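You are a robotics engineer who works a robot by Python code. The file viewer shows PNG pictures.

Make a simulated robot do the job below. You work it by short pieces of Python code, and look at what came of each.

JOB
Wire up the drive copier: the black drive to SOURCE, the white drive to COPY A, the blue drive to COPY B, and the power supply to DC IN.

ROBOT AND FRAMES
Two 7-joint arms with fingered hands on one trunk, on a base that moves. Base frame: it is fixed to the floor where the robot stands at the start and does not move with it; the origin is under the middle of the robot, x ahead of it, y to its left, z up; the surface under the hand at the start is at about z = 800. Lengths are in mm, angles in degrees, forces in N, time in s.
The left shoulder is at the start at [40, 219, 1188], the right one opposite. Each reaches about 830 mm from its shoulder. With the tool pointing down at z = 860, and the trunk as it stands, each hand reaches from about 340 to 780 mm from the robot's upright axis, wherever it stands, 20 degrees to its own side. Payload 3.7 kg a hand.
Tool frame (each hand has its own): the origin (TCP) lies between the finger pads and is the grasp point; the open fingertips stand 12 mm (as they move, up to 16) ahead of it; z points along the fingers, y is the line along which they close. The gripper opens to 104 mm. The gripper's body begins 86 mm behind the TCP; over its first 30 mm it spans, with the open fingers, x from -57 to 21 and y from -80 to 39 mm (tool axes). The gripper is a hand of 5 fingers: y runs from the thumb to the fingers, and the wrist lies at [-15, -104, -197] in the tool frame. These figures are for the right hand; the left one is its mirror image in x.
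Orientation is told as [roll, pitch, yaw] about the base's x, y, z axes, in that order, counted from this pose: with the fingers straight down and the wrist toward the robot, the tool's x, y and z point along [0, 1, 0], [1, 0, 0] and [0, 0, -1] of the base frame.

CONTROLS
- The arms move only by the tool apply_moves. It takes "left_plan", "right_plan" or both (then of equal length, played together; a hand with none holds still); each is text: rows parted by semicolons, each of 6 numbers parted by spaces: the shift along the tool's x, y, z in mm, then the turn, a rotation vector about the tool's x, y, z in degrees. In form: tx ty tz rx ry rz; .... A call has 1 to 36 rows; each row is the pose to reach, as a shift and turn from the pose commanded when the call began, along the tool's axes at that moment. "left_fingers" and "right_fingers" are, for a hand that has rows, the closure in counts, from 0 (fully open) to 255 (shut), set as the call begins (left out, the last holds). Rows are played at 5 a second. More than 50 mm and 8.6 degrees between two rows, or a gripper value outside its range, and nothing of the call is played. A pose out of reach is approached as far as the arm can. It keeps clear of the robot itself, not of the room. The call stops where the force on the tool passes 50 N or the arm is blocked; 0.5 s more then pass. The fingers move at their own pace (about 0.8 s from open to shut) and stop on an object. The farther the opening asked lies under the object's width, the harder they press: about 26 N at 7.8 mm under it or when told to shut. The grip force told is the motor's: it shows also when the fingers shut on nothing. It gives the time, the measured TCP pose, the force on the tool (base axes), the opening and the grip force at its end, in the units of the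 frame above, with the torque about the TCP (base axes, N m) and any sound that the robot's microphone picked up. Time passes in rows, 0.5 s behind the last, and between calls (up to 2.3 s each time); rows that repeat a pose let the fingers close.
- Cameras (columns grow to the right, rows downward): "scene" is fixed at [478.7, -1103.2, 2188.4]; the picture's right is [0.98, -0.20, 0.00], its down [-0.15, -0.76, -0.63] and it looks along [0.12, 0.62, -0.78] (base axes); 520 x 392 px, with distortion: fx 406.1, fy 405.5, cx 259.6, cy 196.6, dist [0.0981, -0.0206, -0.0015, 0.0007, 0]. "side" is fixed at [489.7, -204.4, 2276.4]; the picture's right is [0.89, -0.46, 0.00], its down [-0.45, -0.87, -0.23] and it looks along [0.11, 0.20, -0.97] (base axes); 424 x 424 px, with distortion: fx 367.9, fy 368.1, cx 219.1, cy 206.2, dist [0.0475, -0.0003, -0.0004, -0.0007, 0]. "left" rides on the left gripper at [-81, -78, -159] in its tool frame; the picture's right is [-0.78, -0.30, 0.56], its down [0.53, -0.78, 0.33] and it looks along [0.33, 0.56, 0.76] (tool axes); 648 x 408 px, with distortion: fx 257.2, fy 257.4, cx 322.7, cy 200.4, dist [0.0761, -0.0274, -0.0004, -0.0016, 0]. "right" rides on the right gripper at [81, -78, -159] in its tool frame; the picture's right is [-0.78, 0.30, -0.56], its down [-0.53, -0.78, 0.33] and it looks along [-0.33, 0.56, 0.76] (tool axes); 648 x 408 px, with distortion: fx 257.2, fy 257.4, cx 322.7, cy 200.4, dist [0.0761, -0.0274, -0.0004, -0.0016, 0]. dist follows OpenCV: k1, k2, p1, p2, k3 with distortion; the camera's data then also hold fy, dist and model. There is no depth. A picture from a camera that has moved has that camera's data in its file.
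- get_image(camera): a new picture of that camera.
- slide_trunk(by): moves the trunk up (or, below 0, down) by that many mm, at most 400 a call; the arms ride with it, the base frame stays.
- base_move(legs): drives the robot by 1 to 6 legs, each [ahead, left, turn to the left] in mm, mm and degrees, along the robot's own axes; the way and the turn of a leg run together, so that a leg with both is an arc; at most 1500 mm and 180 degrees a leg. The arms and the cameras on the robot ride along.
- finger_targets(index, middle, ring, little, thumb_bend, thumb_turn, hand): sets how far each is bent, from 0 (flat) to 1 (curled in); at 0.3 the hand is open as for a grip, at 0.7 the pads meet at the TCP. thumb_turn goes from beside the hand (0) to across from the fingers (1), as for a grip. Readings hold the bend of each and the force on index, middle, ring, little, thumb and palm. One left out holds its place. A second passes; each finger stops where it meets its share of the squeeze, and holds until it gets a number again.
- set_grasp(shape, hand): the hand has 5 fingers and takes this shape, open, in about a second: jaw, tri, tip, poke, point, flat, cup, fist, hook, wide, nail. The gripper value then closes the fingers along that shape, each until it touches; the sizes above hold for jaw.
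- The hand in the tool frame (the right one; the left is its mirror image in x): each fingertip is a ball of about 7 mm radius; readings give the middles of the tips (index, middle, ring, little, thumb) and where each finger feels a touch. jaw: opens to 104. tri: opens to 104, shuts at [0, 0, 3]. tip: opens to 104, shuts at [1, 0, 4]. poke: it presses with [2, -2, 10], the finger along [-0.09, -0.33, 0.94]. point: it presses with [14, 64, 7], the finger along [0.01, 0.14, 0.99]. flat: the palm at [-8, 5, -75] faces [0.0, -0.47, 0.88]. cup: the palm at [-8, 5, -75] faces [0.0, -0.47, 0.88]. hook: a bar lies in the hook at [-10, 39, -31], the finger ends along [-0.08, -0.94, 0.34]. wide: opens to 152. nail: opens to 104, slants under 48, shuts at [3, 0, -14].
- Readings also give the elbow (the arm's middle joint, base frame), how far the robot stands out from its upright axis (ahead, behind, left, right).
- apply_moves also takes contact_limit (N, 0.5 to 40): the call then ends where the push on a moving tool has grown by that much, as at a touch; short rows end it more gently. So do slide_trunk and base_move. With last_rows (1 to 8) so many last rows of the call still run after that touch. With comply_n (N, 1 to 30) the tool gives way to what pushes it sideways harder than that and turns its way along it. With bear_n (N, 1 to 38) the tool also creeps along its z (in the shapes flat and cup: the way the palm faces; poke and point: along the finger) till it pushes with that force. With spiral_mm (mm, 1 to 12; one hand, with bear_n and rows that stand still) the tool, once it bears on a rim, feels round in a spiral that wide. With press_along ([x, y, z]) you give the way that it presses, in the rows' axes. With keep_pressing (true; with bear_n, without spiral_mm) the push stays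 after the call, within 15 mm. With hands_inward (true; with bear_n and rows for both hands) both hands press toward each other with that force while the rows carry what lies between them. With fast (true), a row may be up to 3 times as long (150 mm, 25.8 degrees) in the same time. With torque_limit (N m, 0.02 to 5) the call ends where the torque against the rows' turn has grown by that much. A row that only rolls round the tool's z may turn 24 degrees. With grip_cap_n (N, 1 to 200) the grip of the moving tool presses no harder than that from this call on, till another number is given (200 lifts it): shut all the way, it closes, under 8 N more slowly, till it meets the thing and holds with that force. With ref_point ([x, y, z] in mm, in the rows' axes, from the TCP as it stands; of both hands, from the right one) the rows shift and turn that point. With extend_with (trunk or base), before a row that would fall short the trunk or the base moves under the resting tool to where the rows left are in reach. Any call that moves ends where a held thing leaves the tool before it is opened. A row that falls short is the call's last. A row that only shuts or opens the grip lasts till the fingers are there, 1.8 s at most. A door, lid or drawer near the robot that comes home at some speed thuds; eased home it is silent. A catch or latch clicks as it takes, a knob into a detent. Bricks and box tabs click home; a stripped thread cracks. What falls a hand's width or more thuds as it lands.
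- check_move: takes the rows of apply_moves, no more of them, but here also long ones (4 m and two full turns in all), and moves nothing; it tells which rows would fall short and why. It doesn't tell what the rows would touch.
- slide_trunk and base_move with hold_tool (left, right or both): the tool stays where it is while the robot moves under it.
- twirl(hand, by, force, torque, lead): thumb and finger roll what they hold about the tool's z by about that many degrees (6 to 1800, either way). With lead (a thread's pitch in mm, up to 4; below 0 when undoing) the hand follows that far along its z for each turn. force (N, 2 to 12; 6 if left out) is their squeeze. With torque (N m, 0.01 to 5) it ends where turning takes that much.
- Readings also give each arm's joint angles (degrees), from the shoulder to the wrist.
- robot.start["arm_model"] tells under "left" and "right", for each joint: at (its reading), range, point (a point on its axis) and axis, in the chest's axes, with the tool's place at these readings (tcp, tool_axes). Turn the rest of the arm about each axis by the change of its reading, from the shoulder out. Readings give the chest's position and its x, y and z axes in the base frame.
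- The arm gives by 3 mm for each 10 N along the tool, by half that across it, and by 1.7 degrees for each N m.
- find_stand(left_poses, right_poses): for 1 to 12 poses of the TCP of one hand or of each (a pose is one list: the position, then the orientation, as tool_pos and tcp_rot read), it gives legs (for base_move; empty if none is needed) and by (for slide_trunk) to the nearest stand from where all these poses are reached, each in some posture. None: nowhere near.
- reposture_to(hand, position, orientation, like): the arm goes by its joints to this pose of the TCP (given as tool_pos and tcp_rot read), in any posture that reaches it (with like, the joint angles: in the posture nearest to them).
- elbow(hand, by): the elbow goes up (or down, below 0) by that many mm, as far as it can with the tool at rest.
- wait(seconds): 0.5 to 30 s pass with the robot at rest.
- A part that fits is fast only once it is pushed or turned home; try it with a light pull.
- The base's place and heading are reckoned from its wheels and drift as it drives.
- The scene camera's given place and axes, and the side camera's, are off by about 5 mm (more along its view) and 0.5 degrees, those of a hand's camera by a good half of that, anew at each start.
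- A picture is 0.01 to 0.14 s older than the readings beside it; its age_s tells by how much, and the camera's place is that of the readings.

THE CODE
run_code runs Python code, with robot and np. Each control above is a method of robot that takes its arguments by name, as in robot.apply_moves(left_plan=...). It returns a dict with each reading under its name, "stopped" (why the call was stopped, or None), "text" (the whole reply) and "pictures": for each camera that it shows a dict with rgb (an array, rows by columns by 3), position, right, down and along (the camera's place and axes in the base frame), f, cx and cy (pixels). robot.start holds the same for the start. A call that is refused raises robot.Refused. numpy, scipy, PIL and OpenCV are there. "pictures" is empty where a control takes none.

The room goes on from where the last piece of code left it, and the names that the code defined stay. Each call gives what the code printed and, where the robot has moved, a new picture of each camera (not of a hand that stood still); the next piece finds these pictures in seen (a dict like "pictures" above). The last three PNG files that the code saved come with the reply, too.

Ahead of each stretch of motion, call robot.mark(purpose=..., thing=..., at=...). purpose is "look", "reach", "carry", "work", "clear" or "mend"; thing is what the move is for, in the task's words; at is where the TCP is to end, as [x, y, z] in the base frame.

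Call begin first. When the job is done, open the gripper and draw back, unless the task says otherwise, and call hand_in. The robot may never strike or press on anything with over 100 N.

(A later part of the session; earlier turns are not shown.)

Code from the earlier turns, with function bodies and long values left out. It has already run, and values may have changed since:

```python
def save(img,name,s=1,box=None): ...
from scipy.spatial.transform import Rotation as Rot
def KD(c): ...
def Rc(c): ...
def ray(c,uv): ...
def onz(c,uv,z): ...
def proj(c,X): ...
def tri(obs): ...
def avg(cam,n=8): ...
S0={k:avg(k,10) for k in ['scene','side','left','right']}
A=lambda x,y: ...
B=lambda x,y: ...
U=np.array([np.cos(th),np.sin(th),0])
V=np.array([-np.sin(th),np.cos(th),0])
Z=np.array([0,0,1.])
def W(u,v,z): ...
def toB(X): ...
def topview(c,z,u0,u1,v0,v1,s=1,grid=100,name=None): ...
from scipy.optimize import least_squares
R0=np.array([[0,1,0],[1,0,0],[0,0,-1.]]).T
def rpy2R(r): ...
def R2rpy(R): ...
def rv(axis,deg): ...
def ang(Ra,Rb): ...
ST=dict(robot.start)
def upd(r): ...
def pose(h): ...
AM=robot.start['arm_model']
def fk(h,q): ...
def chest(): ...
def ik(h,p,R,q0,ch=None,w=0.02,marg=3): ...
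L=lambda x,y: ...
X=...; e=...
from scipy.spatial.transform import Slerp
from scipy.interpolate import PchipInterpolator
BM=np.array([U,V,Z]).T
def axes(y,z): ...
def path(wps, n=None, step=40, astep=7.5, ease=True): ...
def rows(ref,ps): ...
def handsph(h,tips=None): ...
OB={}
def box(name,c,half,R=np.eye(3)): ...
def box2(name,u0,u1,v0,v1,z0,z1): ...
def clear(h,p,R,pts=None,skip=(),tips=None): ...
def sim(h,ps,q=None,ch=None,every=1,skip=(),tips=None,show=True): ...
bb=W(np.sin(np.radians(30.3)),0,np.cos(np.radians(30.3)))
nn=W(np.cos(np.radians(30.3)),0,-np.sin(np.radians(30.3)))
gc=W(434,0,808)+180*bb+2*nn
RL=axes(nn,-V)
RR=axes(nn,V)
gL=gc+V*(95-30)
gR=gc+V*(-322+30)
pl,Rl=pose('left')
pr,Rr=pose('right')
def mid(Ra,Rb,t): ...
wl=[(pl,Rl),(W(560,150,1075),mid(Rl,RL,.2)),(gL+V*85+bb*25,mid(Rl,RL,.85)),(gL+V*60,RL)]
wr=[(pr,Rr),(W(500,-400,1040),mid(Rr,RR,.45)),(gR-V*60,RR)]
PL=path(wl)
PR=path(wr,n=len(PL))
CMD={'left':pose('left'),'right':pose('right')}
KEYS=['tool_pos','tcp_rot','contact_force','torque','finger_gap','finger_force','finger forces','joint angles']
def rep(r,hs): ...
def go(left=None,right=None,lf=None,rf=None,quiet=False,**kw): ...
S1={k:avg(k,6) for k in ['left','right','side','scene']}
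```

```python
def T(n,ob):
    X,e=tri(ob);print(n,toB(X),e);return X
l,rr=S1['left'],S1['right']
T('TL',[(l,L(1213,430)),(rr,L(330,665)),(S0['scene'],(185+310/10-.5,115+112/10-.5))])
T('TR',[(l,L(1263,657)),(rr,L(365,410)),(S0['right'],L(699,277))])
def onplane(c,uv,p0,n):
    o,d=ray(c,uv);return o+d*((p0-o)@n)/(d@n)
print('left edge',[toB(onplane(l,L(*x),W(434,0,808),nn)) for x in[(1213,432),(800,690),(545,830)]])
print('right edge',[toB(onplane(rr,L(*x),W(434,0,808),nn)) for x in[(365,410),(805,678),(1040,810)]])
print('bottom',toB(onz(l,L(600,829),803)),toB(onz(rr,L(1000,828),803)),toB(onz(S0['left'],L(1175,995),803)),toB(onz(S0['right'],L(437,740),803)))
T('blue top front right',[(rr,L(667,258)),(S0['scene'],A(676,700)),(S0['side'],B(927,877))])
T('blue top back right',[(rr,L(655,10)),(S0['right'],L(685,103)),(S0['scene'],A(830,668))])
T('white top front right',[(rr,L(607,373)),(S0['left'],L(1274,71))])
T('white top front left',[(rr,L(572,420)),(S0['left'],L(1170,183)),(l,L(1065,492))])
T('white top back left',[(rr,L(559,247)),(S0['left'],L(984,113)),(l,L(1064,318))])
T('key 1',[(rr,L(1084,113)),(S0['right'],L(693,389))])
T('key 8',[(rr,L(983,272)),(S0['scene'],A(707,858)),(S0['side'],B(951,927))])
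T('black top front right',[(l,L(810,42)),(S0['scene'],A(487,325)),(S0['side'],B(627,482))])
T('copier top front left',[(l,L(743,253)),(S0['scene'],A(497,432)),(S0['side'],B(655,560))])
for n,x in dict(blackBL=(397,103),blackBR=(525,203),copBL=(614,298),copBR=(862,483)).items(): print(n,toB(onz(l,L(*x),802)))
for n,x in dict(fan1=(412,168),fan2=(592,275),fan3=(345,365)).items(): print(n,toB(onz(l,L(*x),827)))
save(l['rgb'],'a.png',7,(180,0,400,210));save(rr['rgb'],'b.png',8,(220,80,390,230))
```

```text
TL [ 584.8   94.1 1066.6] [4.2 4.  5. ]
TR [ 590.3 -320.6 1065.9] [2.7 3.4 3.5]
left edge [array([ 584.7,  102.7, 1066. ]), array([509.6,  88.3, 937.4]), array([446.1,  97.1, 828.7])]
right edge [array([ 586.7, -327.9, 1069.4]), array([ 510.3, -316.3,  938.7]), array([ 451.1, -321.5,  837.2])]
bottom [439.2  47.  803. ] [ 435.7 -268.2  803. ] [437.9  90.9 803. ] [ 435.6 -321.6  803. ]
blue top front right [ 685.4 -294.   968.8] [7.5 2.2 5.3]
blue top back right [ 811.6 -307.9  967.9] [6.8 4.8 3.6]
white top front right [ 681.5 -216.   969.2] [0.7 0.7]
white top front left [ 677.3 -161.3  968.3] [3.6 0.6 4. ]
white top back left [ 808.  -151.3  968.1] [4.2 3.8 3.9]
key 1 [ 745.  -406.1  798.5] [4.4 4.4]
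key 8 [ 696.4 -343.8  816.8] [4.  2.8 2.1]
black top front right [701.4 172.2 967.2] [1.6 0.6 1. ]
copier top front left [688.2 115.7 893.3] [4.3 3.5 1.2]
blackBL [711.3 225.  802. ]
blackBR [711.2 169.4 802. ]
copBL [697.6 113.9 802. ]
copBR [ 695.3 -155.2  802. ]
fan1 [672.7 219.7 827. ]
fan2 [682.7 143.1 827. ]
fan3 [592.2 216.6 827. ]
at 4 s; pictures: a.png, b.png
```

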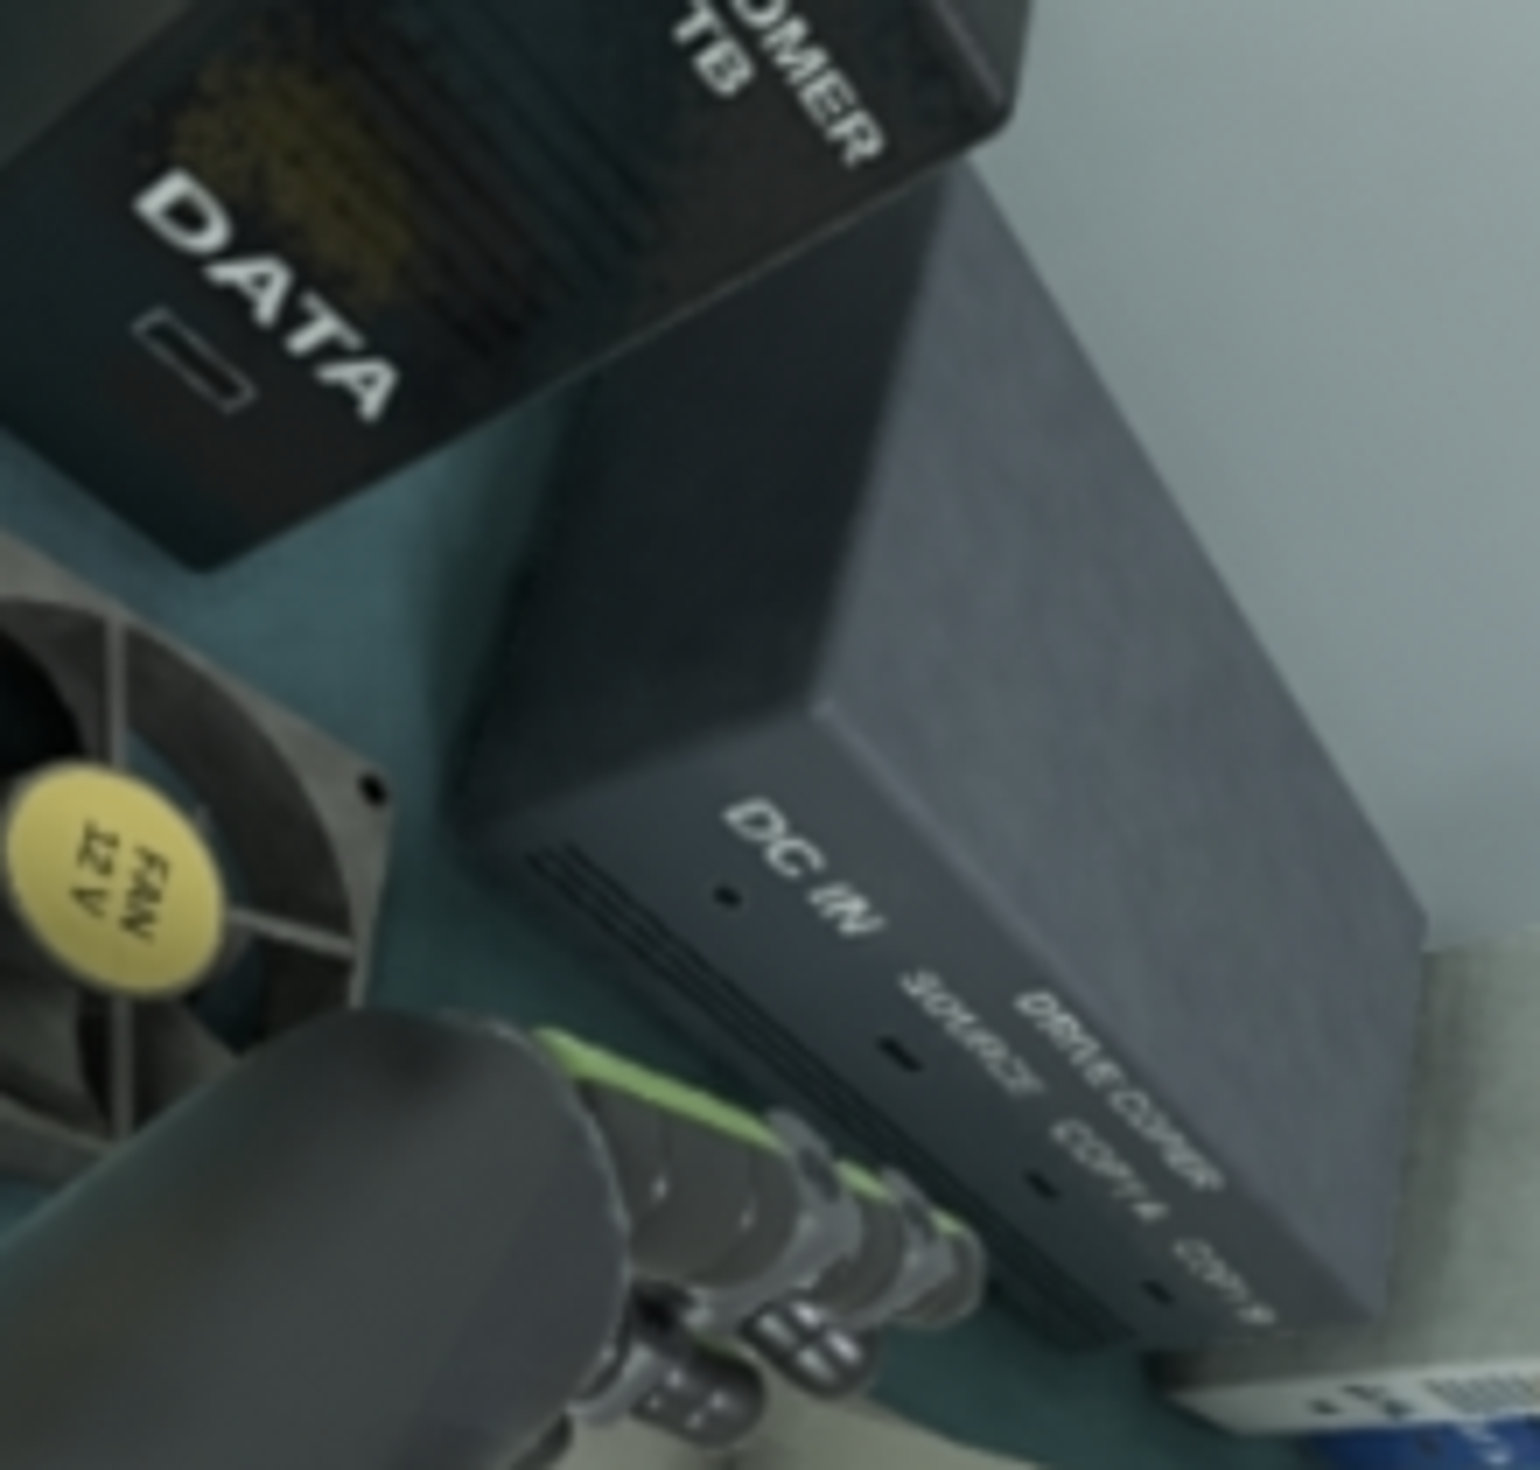

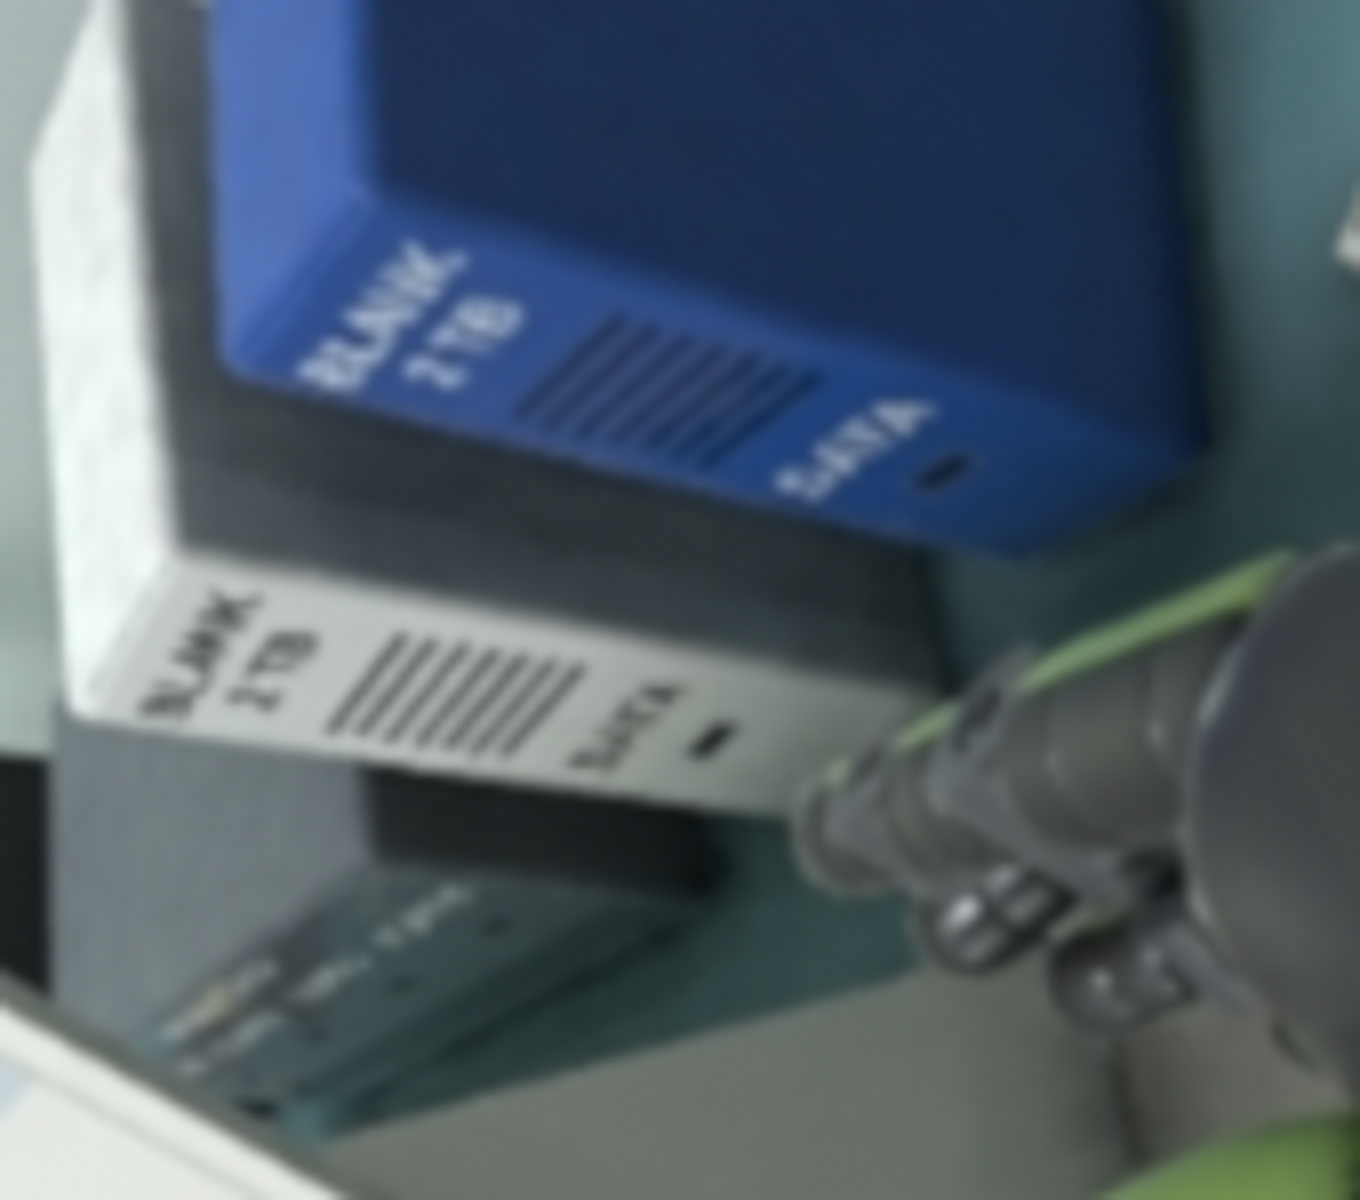

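```python
gL2=gL+U*1.5; gR2=gR+U*1.5
PL=path([CMD['left'],(gL2,RL)],n=4);PR=path([CMD['right'],(gR2,RR)],n=4)
r=go(PL,PR,lf=110,rf=110,quiet=True); print(r['stopped'])
if not r['stopped']: r=go([PL[-1]]*2,[PR[-1]]*2,lf=255,rf=255)
print(r['left_fingertips'],r['right_fingertips'])
```

```text
None
t 8.6 stopped: None
  left uvz [526.2  66.5 966.9] {'tcp_rot': [-89.9, 29.7, 11.1], 'contact_force': [0.5, -0.3, 0.2], 'torque': [0.01, -0.19, 0.04], 'finger_gap': 0.0, 'finger_force': 25.5, 'finger forces': [12.9, 7.2, 3.9, 2.2, 25.9, 0.0], 'joint angles': [14.0, 53.7, -26.2, 107.2, 92.4, -25.7, 74.0]}
  right uvz [ 524.8 -288.   964.8] {'tcp_rot': [89.9, 29.8, 11.1], 'contact_force': [0.2, 0.3, 1.8], 'torque': [0.05, -0.2, 0.01], 'finger_gap': 1.8, 'finger_force': 26.5, 'finger forces': [9.0, 7.0, 3.2, 2.0, 22.3, 0.0], 'joint angles': [36.8, 31.2, -15.0, 65.2, -77.0, 72.6, -141.0]}
   ["left joints allow a turn about the tool's z of: [150.0, -150.0]", "right joints allow a turn about the tool's z of: [70.0, -20.0]"]
[[-6.8, 1.6, 4.2], [10.2, 2.4, 4.7], [27.8, 2.3, 1.0], [43.4, 2.2, -11.6], [-0.9, -9.8, 3.3]] [[5.1, 2.9, 2.3], [-9.3, 5.4, 4.0], [-28.0, 4.2, -0.2], [-43.2, 3.8, -11.8], [1.0, -7.6, 1.9]]
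at 9 s; pictures: scene, right, left, side
```

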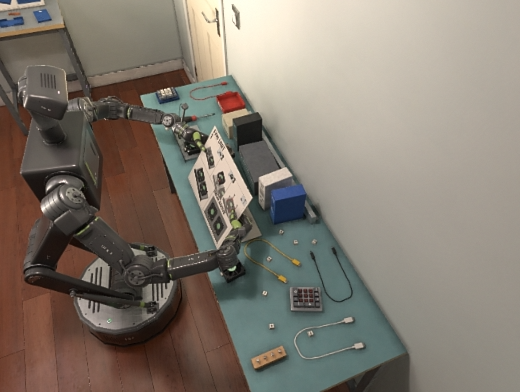

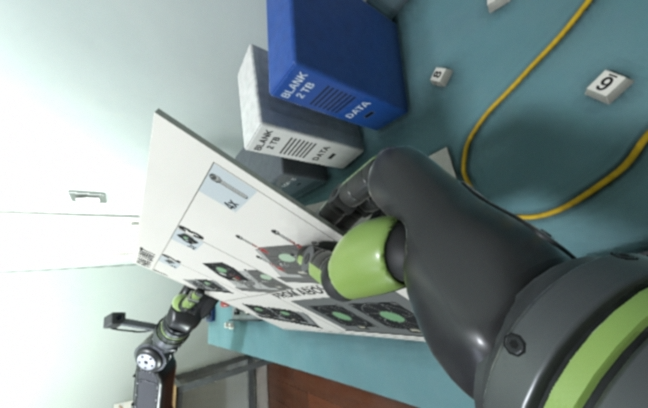

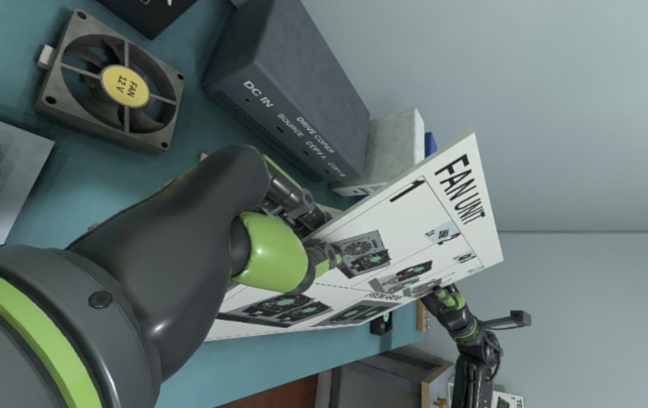

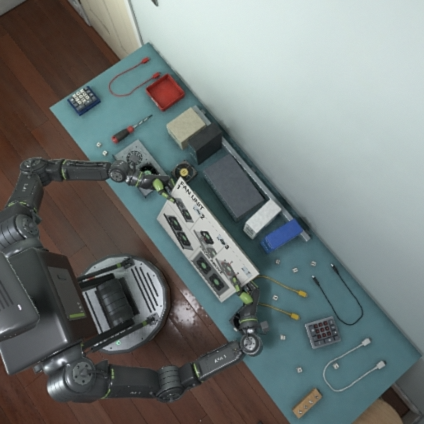

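```python
S2={k:avg(k,6) for k in ['left','right']}
for s in (S0,): s['pose']={h:(np.array(robot.start[h+'_tool_pos']),rpy2R(robot.start[h+'_tcp_rot'])) for h in('left','right')}
S2['pose']={h:pose(h) for h in('left','right')}
GRIP0={h:pose(h) for h in('left','right')}
def sync():
    for h in('left','right'): CMD[h]=pose(h)
sync()
robot.mark(purpose='carry',thing='instruction board, out of the way of the sockets',at=list(map(float,CMD['left'][0]+Z*20)))
PL=[(CMD['left'][0]+Z*d,CMD['left'][1]) for d in(3,7,11,15,20)];PR=[(CMD['right'][0]+Z*d,CMD['right'][1]) for d in(3,7,11,15,20)]
r=go(PL,PR,contact_limit=12)
print(r['left_fingertips'],r['right_fingertips'])
```

```text
t 10.2 stopped: None
  left uvz [527.3  65.6 984.7] {'tcp_rot': [-90.1, 30.1, 11.3], 'contact_force': [0.2, -2.3, -2.4], 'torque': [-0.02, -0.02, 0.03], 'finger_gap': 0.0, 'finger_force': 26.2, 'finger forces': [17.2, 6.3, 1.9, 0.1, 24.8, 0.0], 'joint angles': [15.7, 55.4, -26.2, 109.3, 89.9, -26.5, 79.5]}
  right uvz [ 526.8 -290.7  985.5] {'tcp_rot': [89.8, 30.2, 11.0], 'contact_force': [-0.3, 2.2, -2.4], 'torque': [0.01, -0.03, -0.04], 'finger_gap': 1.2, 'finger_force': 25.8, 'finger forces': [12.7, 6.7, 1.8, 0.0, 20.3, 0.0], 'joint angles': [37.8, 32.4, -15.2, 67.6, -77.1, 72.9, -137.4]}
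   ["left joints allow a turn about the tool's z of: [160.0, -150.0]", "right joints allow a turn about the tool's z of: [70.0, -30.0]"]
[[-5.8, 3.6, 4.7], [10.5, 1.9, 4.1], [28.1, 1.0, 0.9], [42.4, 0.4, -12.1], [-1.4, -9.7, 3.5]] [[6.1, 6.3, 3.2], [-9.3, 5.4, 4.0], [-27.5, 2.2, -1.5], [-42.1, 3.3, -11.7], [1.9, -7.2, 1.8]]
at 10 s; pictures: scene, right, left, side
```

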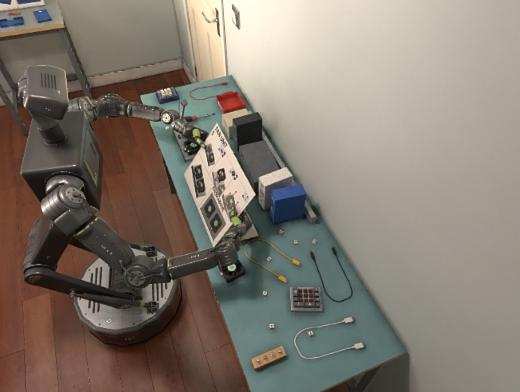

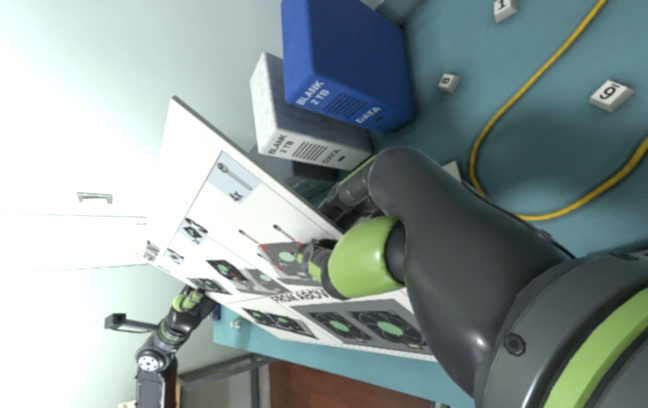

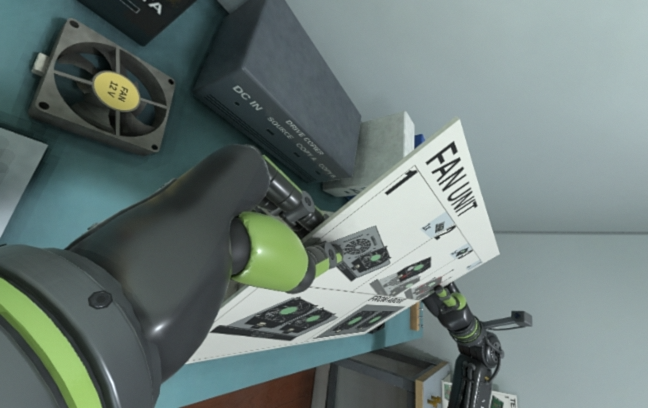

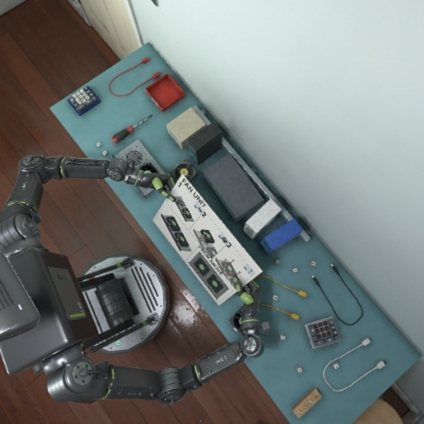

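```python
S3={k:avg(k,4) for k in ['left','right','scene','side']};S3['pose']={h:pose(h) for h in('left','right')}
save(S3['left']['rgb'],'a.png',2.5);save(S3['right']['rgb'],'b.png',2.5);save(S3['scene']['rgb'],'c.png',10,(175,115,290,260))
```

```text
at 10 s; pictures: a.png, b.png, c.png
```

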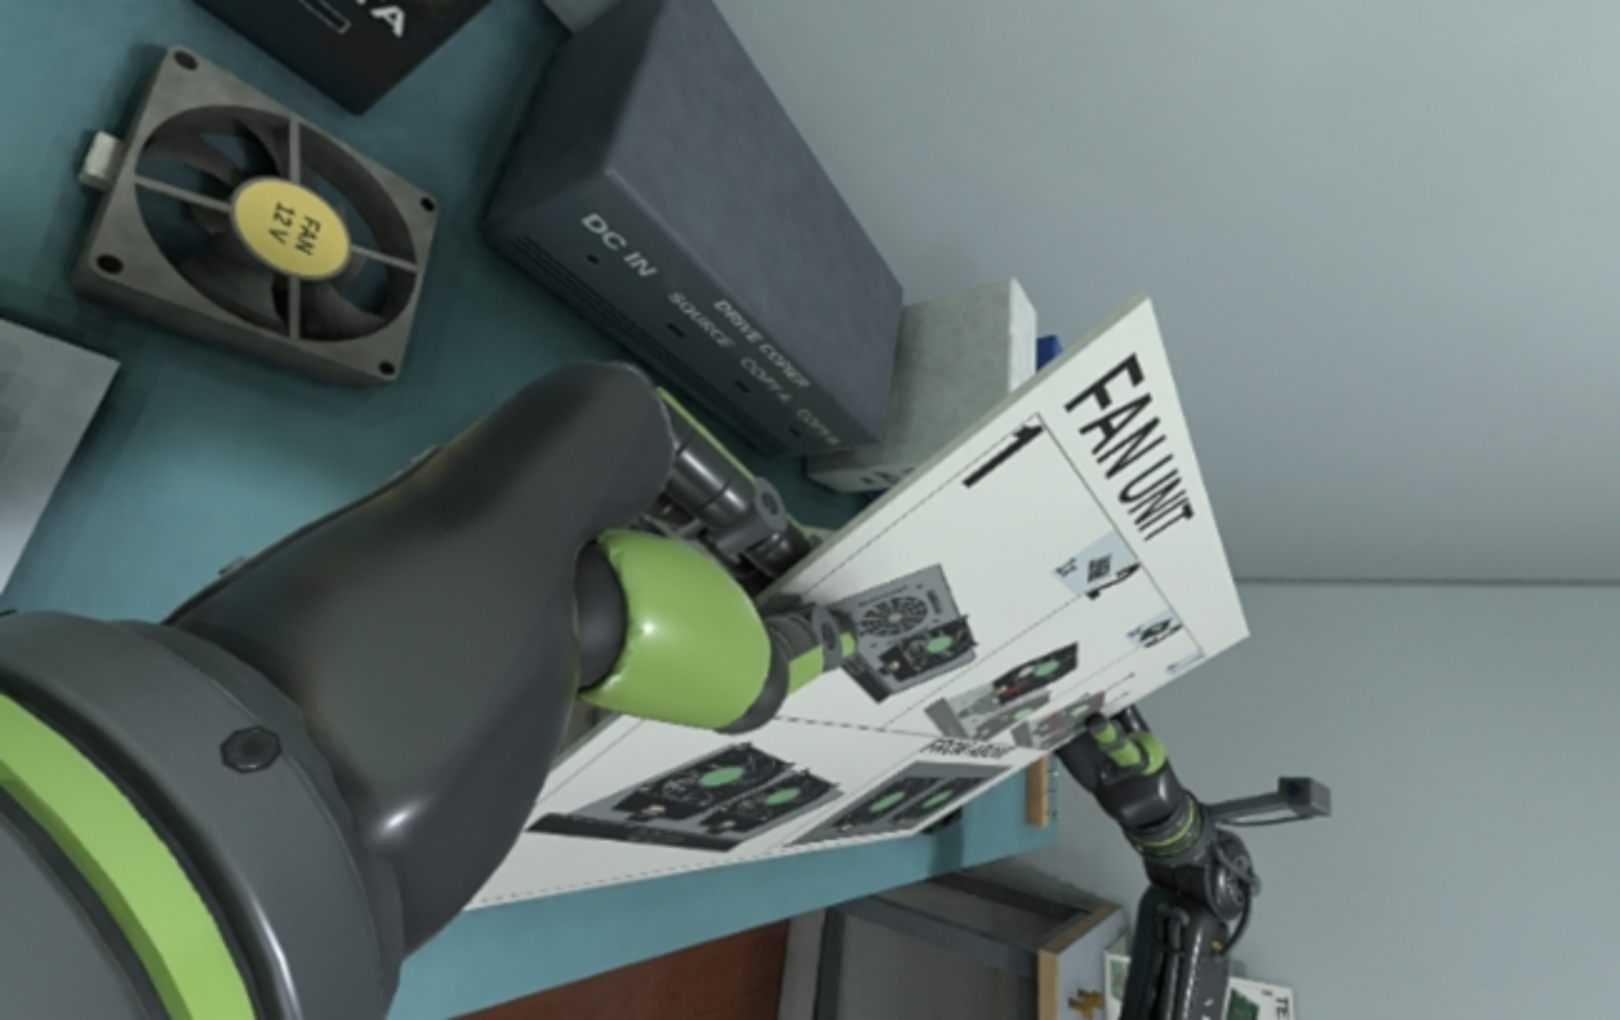

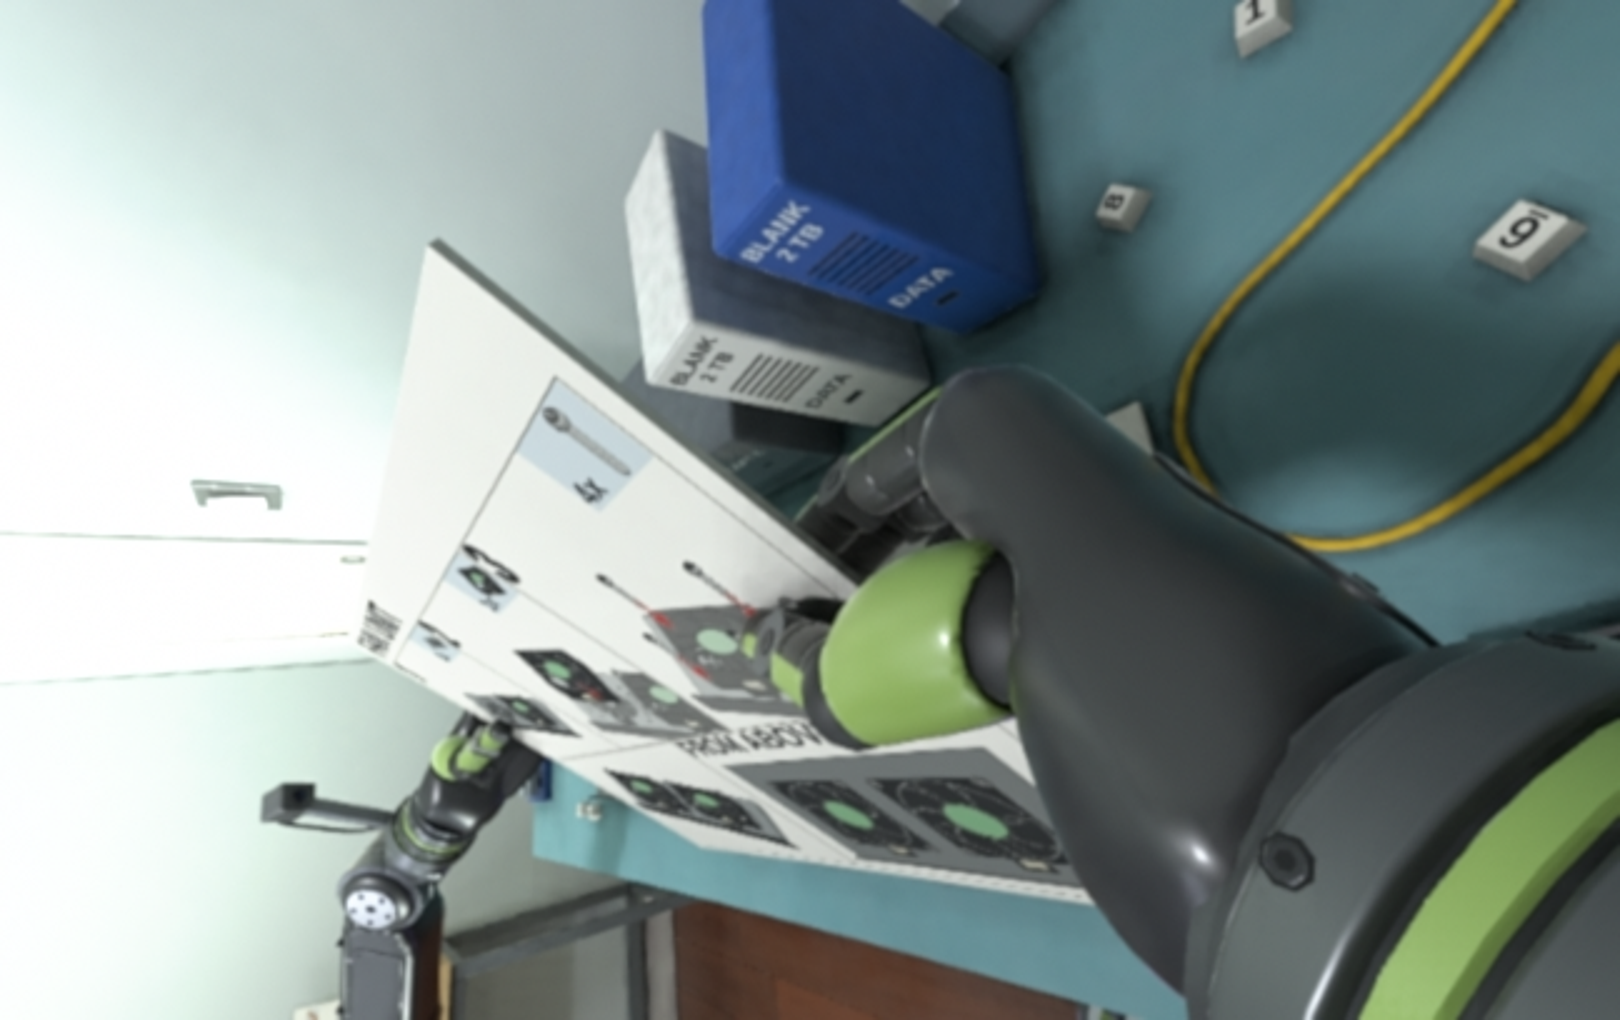

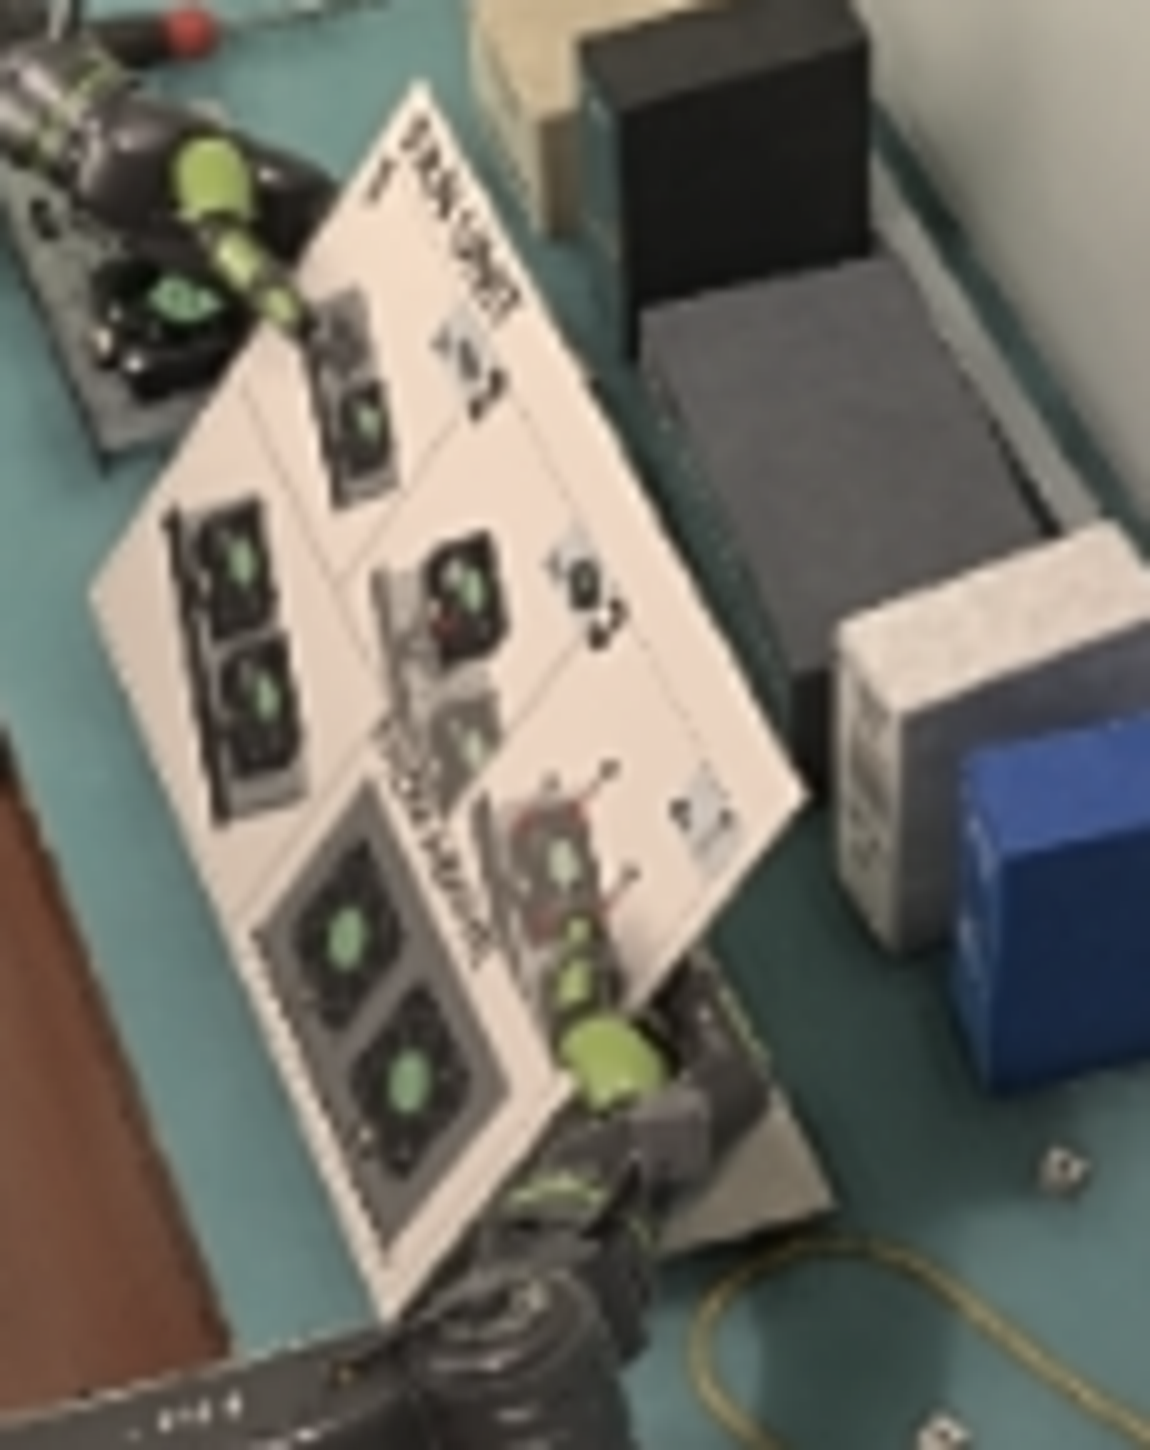

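```python
C_=lambda x,y:(175+(x+.5)/10-.5,115+(y+.5)/10-.5)
tr=toB(T('TR',[(S3['left'],L(1249,634)),(S3['right'],L(430,243)),(S3['scene'],C_(808,795))]))
br=toB(T('BR',[(S3['left'],L(910,833)),(S3['scene'],C_(388,1325))]))
bl=toB(T('BL',[(S3['right'],L(700,848)),(S3['scene'],C_(88,597))]))
print(toB(onplane(S3['scene'],C_(833,1203),W(0,-321,0),V)),toB(onplane(S0['scene'],(185+78.0-.5,115+119.5-.5),W(0,-321,0),V)))
print(np.degrees(np.arctan2(tr[0]-br[0],tr[2]-br[2])))
print(ST['trunk travel left (down, up)'],ST['robot x, y, heading'],ST['chest position'],ST['stands out'])
```

```text
TR [ 597.  -323.6 1080.2] [4.5 4.8 5.5]
BR [ 420.1 -323.2  835.7] [6.7 6.7]
BL [411.9  88.6 843.1] [3.3 3.3]
[ 601.  -321.   811.9] [ 621.5 -321.   806.4]
35.884083394887405
[-425.0, 46.0] [4.5, -1.2, -0.2] [3.4, 0.4, 1188.0] [630.0, 326.0, 554.0, 455.0]
at 10 s; pictures: none, as the robot has not moved
```

```python
def basepose(): x,y,h=ST['robot x, y, heading']; return np.array([x,y,0.]),h
def chest_at(u,v,head=11.1,z=None):
    b,h=basepose(); c,Cx=chest(); Rz_=rv(Z,head-h); cc=W(u,v,0)+Rz_@(c-b)
    if z: cc[2]=z
    return cc,Rz_@Cx
def leg_to(u,v,head=11.1):
    b,h=basepose(); d=rv(Z,-h)@(W(u,v,0)-b); return [float(d[0]),float(d[1]),float(head-h)]
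sync()
b0,h0=basepose(); bt=W(150,0,0); Rz_=rv(Z,11.1-h0)
lev=rv(V,-6)
fin={h:(GRIP0[h][0]+W(252,118,165),lev@CMD[h][1]) for h in('left','right')}
pre={h:(fin[h][0]+W(-45,0,32),fin[h][1]) for h in fin}
lift={h:(Rz_.T@(pre[h][0]-bt)+b0,Rz_.T@pre[h][1]) for h in fin}
# rigid two-hand path
def rigid(wps,n=None,step=35):
    # wps: list of (dp of midpoint, dR) ; returns plans for both hands
    m=(CMD['left'][0]+CMD['right'][0])/2
    ps=path([(m,np.eye(3))]+[(m+dp,dR) for dp,dR in wps],n=n,step=step,astep=5)
    return [[(p+R@(CMD[h][0]-m),R@CMD[h][1]) for p,R in ps] for h in('left','right')]
m=(CMD['left'][0]+CMD['right'][0])/2; mt=(lift['left'][0]+lift['right'][0])/2
print(toB(m),toB(mt))
PL,PR=rigid([(Z*70,lev),((mt-m)*[.3,.3,.85],mid(lev,Rz_.T@lev,.5)),(mt-m,Rz_.T@lev)])
ql=sim('left',PL,every=3,skip=('board',));qr=sim('right',PR,every=3,skip=('board',))
ch=chest_at(150,0)
sim('left',[pre['left'],fin['left']],ql,ch,skip=('board',));sim('right',[pre['right'],fin['right']],qr,ch,skip=('board',))
print(robot.check_move(left_plan=rows(CMD['left'],PL),right_plan=rows(CMD['right'],PR))['text'])
```

```text
[ 527.  -112.5  985.1] [ 576.8 -109.1 1162.8]
l 0 [ 527.   66. 1005.] [ 17.  56. -26. 111.  88. -27.  82.] err0.0 elb [ 201.  448. 1018.] ('plate', np.float64(105.3), 3)
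l 3 [ 544.   66. 1106.] [ 30.  57. -23. 111.  92. -37.  85.] err0.0 elb [ 237.  445. 1043.] ('black', np.float64(149.1), 3)
l 6 [ 612.   66. 1162.] [ 51.  45. -25.  86. 103. -57.  69.] err0.0 elb [ 311.  386. 1058.] ('black', np.float64(142.1), 3)
r 0 [ 527. -291. 1005.] [  39.   33.  -15.   69.  -77.   73. -137.] err0.0 elb [ 147. -422.  992.] ('fan', np.float64(111.5), 3)
r 3 [ 522. -290. 1106.] [  43.   37.  -13.   81.  -78.   70. -123.] err0.0 elb [ 146. -441. 1013.] ('blue', np.float64(163.6), 25)
r 6 [ 542. -284. 1163.] [  48.   38.  -15.   87.  -86.   65. -108.] err0.0 elb [ 158. -448. 1033.] ('blue', np.float64(187.0), 25)
l 0 [ 733.  185. 1164.] [ 52.  45. -25.  86. 103. -57.  69.] err0.0 elb [ 376.  440. 1059.] ('wall', np.float64(108.5), 11)
l 1 [ 778.  185. 1132.] [ 55.  38. -27.  72. 103. -59.  59.] err0.0 elb [ 403.  410. 1056.] ('wall', np.float64(63.5), 11)
r 0 [ 732. -170. 1162.] [  48.   38.  -15.   87.  -87.   64. -108.] err0.0 elb [ 387. -407. 1032.] ('wall', np.float64(109.6), 11)
r 1 [ 777. -170. 1130.] [  51.   32.  -17.   74.  -86.   64. -118.] err0.0 elb [ 410. -381. 1034.] ('wall', np.float64(64.6), 11)
every row is in reach
left fingertips at the last pose, as now bent (base frame): [[594.0, 178.0, 1166.0], [586.0, 178.0, 1152.0], [578.0, 182.0, 1136.0], [572.0, 194.0, 1123.0], [581.0, 179.0, 1167.0]]
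right fingertips at the last pose, as now bent (base frame): [[594.0, -171.0, 1165.0], [586.0, -170.0, 1151.0], [578.0, -175.0, 1136.0], [571.0, -186.0, 1123.0], [580.0, -172.0, 1166.0]]
at 10 s; pictures: scene, side
```

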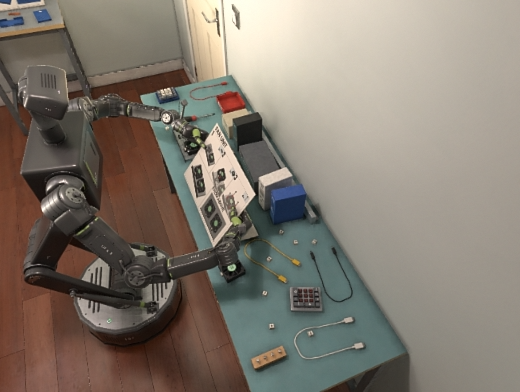

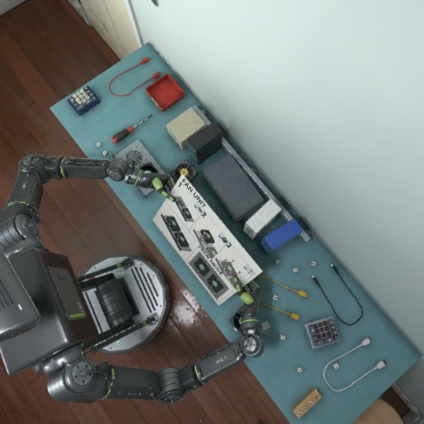

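```python
PL,PR=rigid([(Z*70,lev),((mt-m)*[.3,.3,.85],mid(lev,Rz_.T@lev,.5)),(mt-m,Rz_.T@lev)],n=10)
robot.mark(purpose='carry',thing='instruction board, out of the way of the sockets',at=list(map(float,fin['left'][0])))
r=go(PL,PR)
S4={k:avg(k,4) for k in ['left','right','scene','side']};S4['pose']={h:pose(h) for h in('left','right')}
save(S4['scene']['rgb'],'c.png',8,(165,95,330,260))
```

```text
t 12.7 stopped: None
  left uvz [ 611.4   63.6 1161.2] {'tcp_rot': [-90.1, 24.5, -0.3], 'contact_force': [-0.5, 0.3, -1.3], 'torque': [-0.02, 0.07, 0.06], 'finger_gap': 0.0, 'finger_force': 25.9, 'finger forces': [18.2, 6.2, 1.3, 0.1, 24.8, 0.1], 'joint angles': [51.1, 45.6, -25.4, 86.8, 103.6, -57.0, 69.6]}
  right uvz [ 541.5 -285.2 1161.2] {'tcp_rot': [89.8, 24.2, -0.2], 'contact_force': [0.3, -0.1, -0.9], 'torque': [0.02, -0.07, -0.03], 'finger_gap': 1.6, 'finger_force': 26.1, 'finger forces': [13.4, 8.2, 1.8, 0.1, 20.9, 0.0], 'joint angles': [47.5, 38.2, -14.6, 88.1, -86.4, 64.6, -107.8]}
   ["left joints allow a turn about the tool's z of: [120.0, -90.0]", "right joints allow a turn about the tool's z of: [90.0, -50.0]"]
at 13 s; pictures: scene, right, left, side, c.png
```

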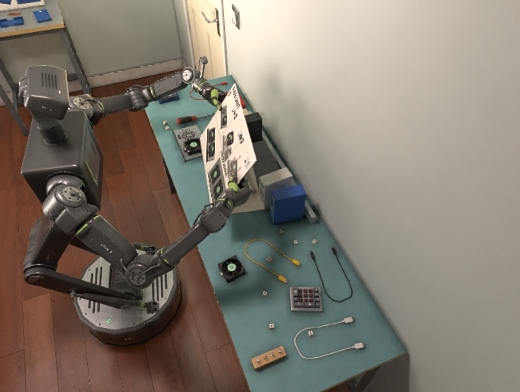

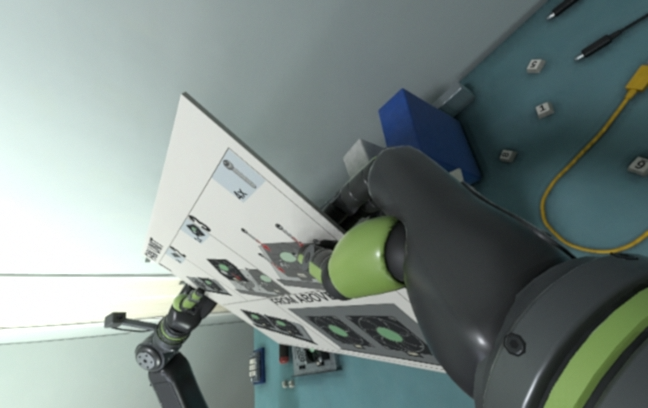

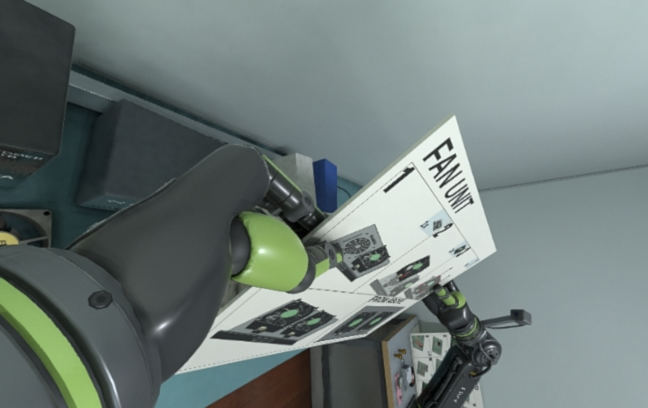

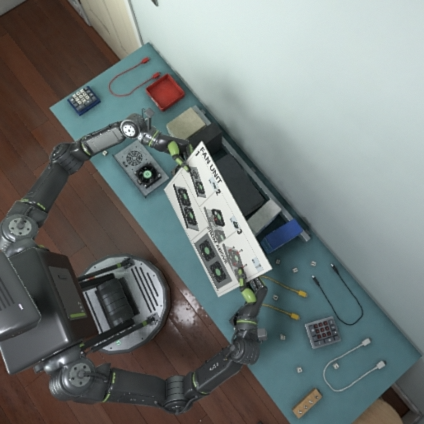

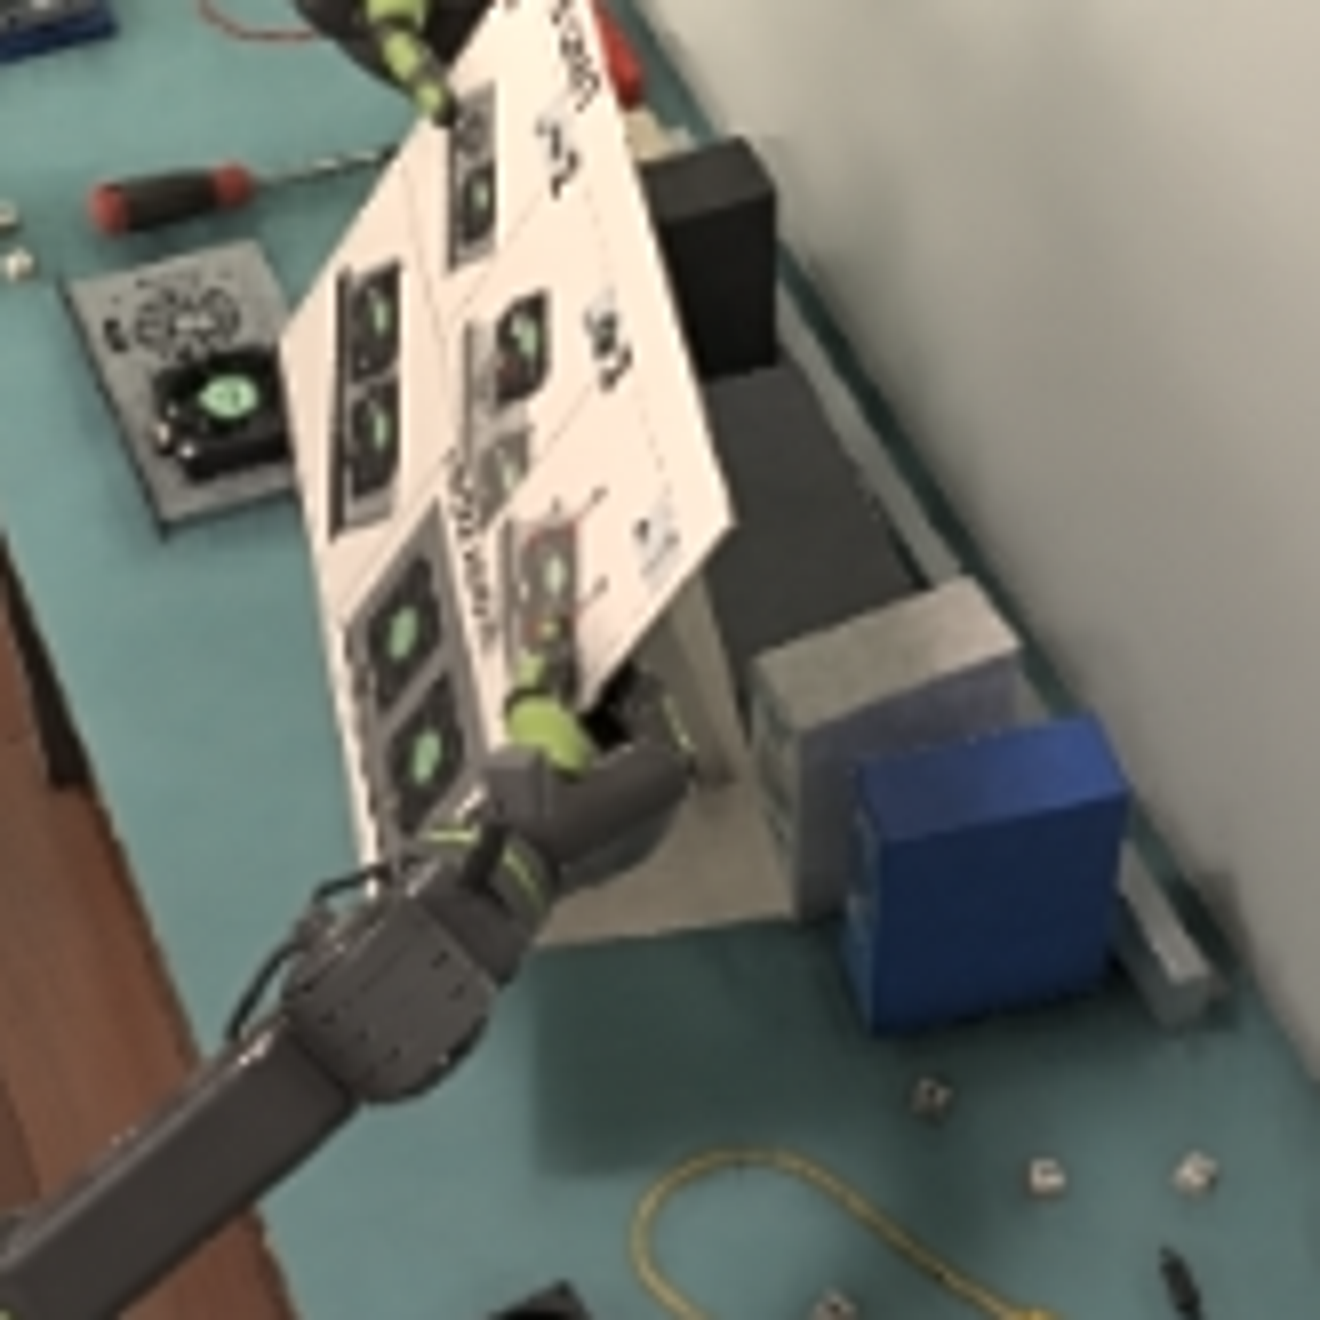

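```python
lg=leg_to(150,0);print(lg)
r=upd(robot.base_move(legs=[lg]));rep(r,['left','right']);print(ST['robot x, y, heading'],toB(basepose()[0]),ST['chest position'],ST['stands out'])
S5={k:avg(k,4) for k in ['left','right','scene','side']};S5['pose']={h:pose(h) for h in('left','right')}
save(S5['scene']['rgb'],'a.png',8,(185,70,340,235));save(S5['side']['rgb'],'b.png',8,(150,95,330,275))
```

```text
[142.5880374158336, 30.576206394198493, 11.299999999999999]
t 14.7 stopped: None
  left uvz [ 730.1  197.9 1160.5] {'tcp_rot': [-90.0, 24.3, 10.8], 'contact_force': [0.8, 0.9, -0.9], 'torque': [0.01, 0.0, 0.03], 'finger_gap': 0.0, 'finger_force': 25.4, 'finger forces': [18.3, 5.8, 1.4, 0.1, 24.7, 0.0], 'joint angles': [51.2, 45.3, -25.3, 86.4, 103.8, -57.2, 68.9]}
  right uvz [ 729.3 -156.9 1162.6] {'tcp_rot': [89.7, 24.2, 11.2], 'contact_force': [0.4, -0.6, -1.8], 'torque': [-0.04, 0.0, -0.02], 'finger_gap': 1.3, 'finger_force': 26.2, 'finger forces': [13.2, 7.1, 1.6, 0.1, 21.2, 0.0], 'joint angles': [47.5, 38.2, -14.6, 88.0, -86.3, 64.7, -107.9]}
[138.5, 42.1, 11.1] [144.   14.6   0. ] [138.8, 43.4, 1188.9] [633.0, 324.0, 513.0, 482.0]
at 15 s; pictures: scene, right, left, side, a.png, b.png
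```

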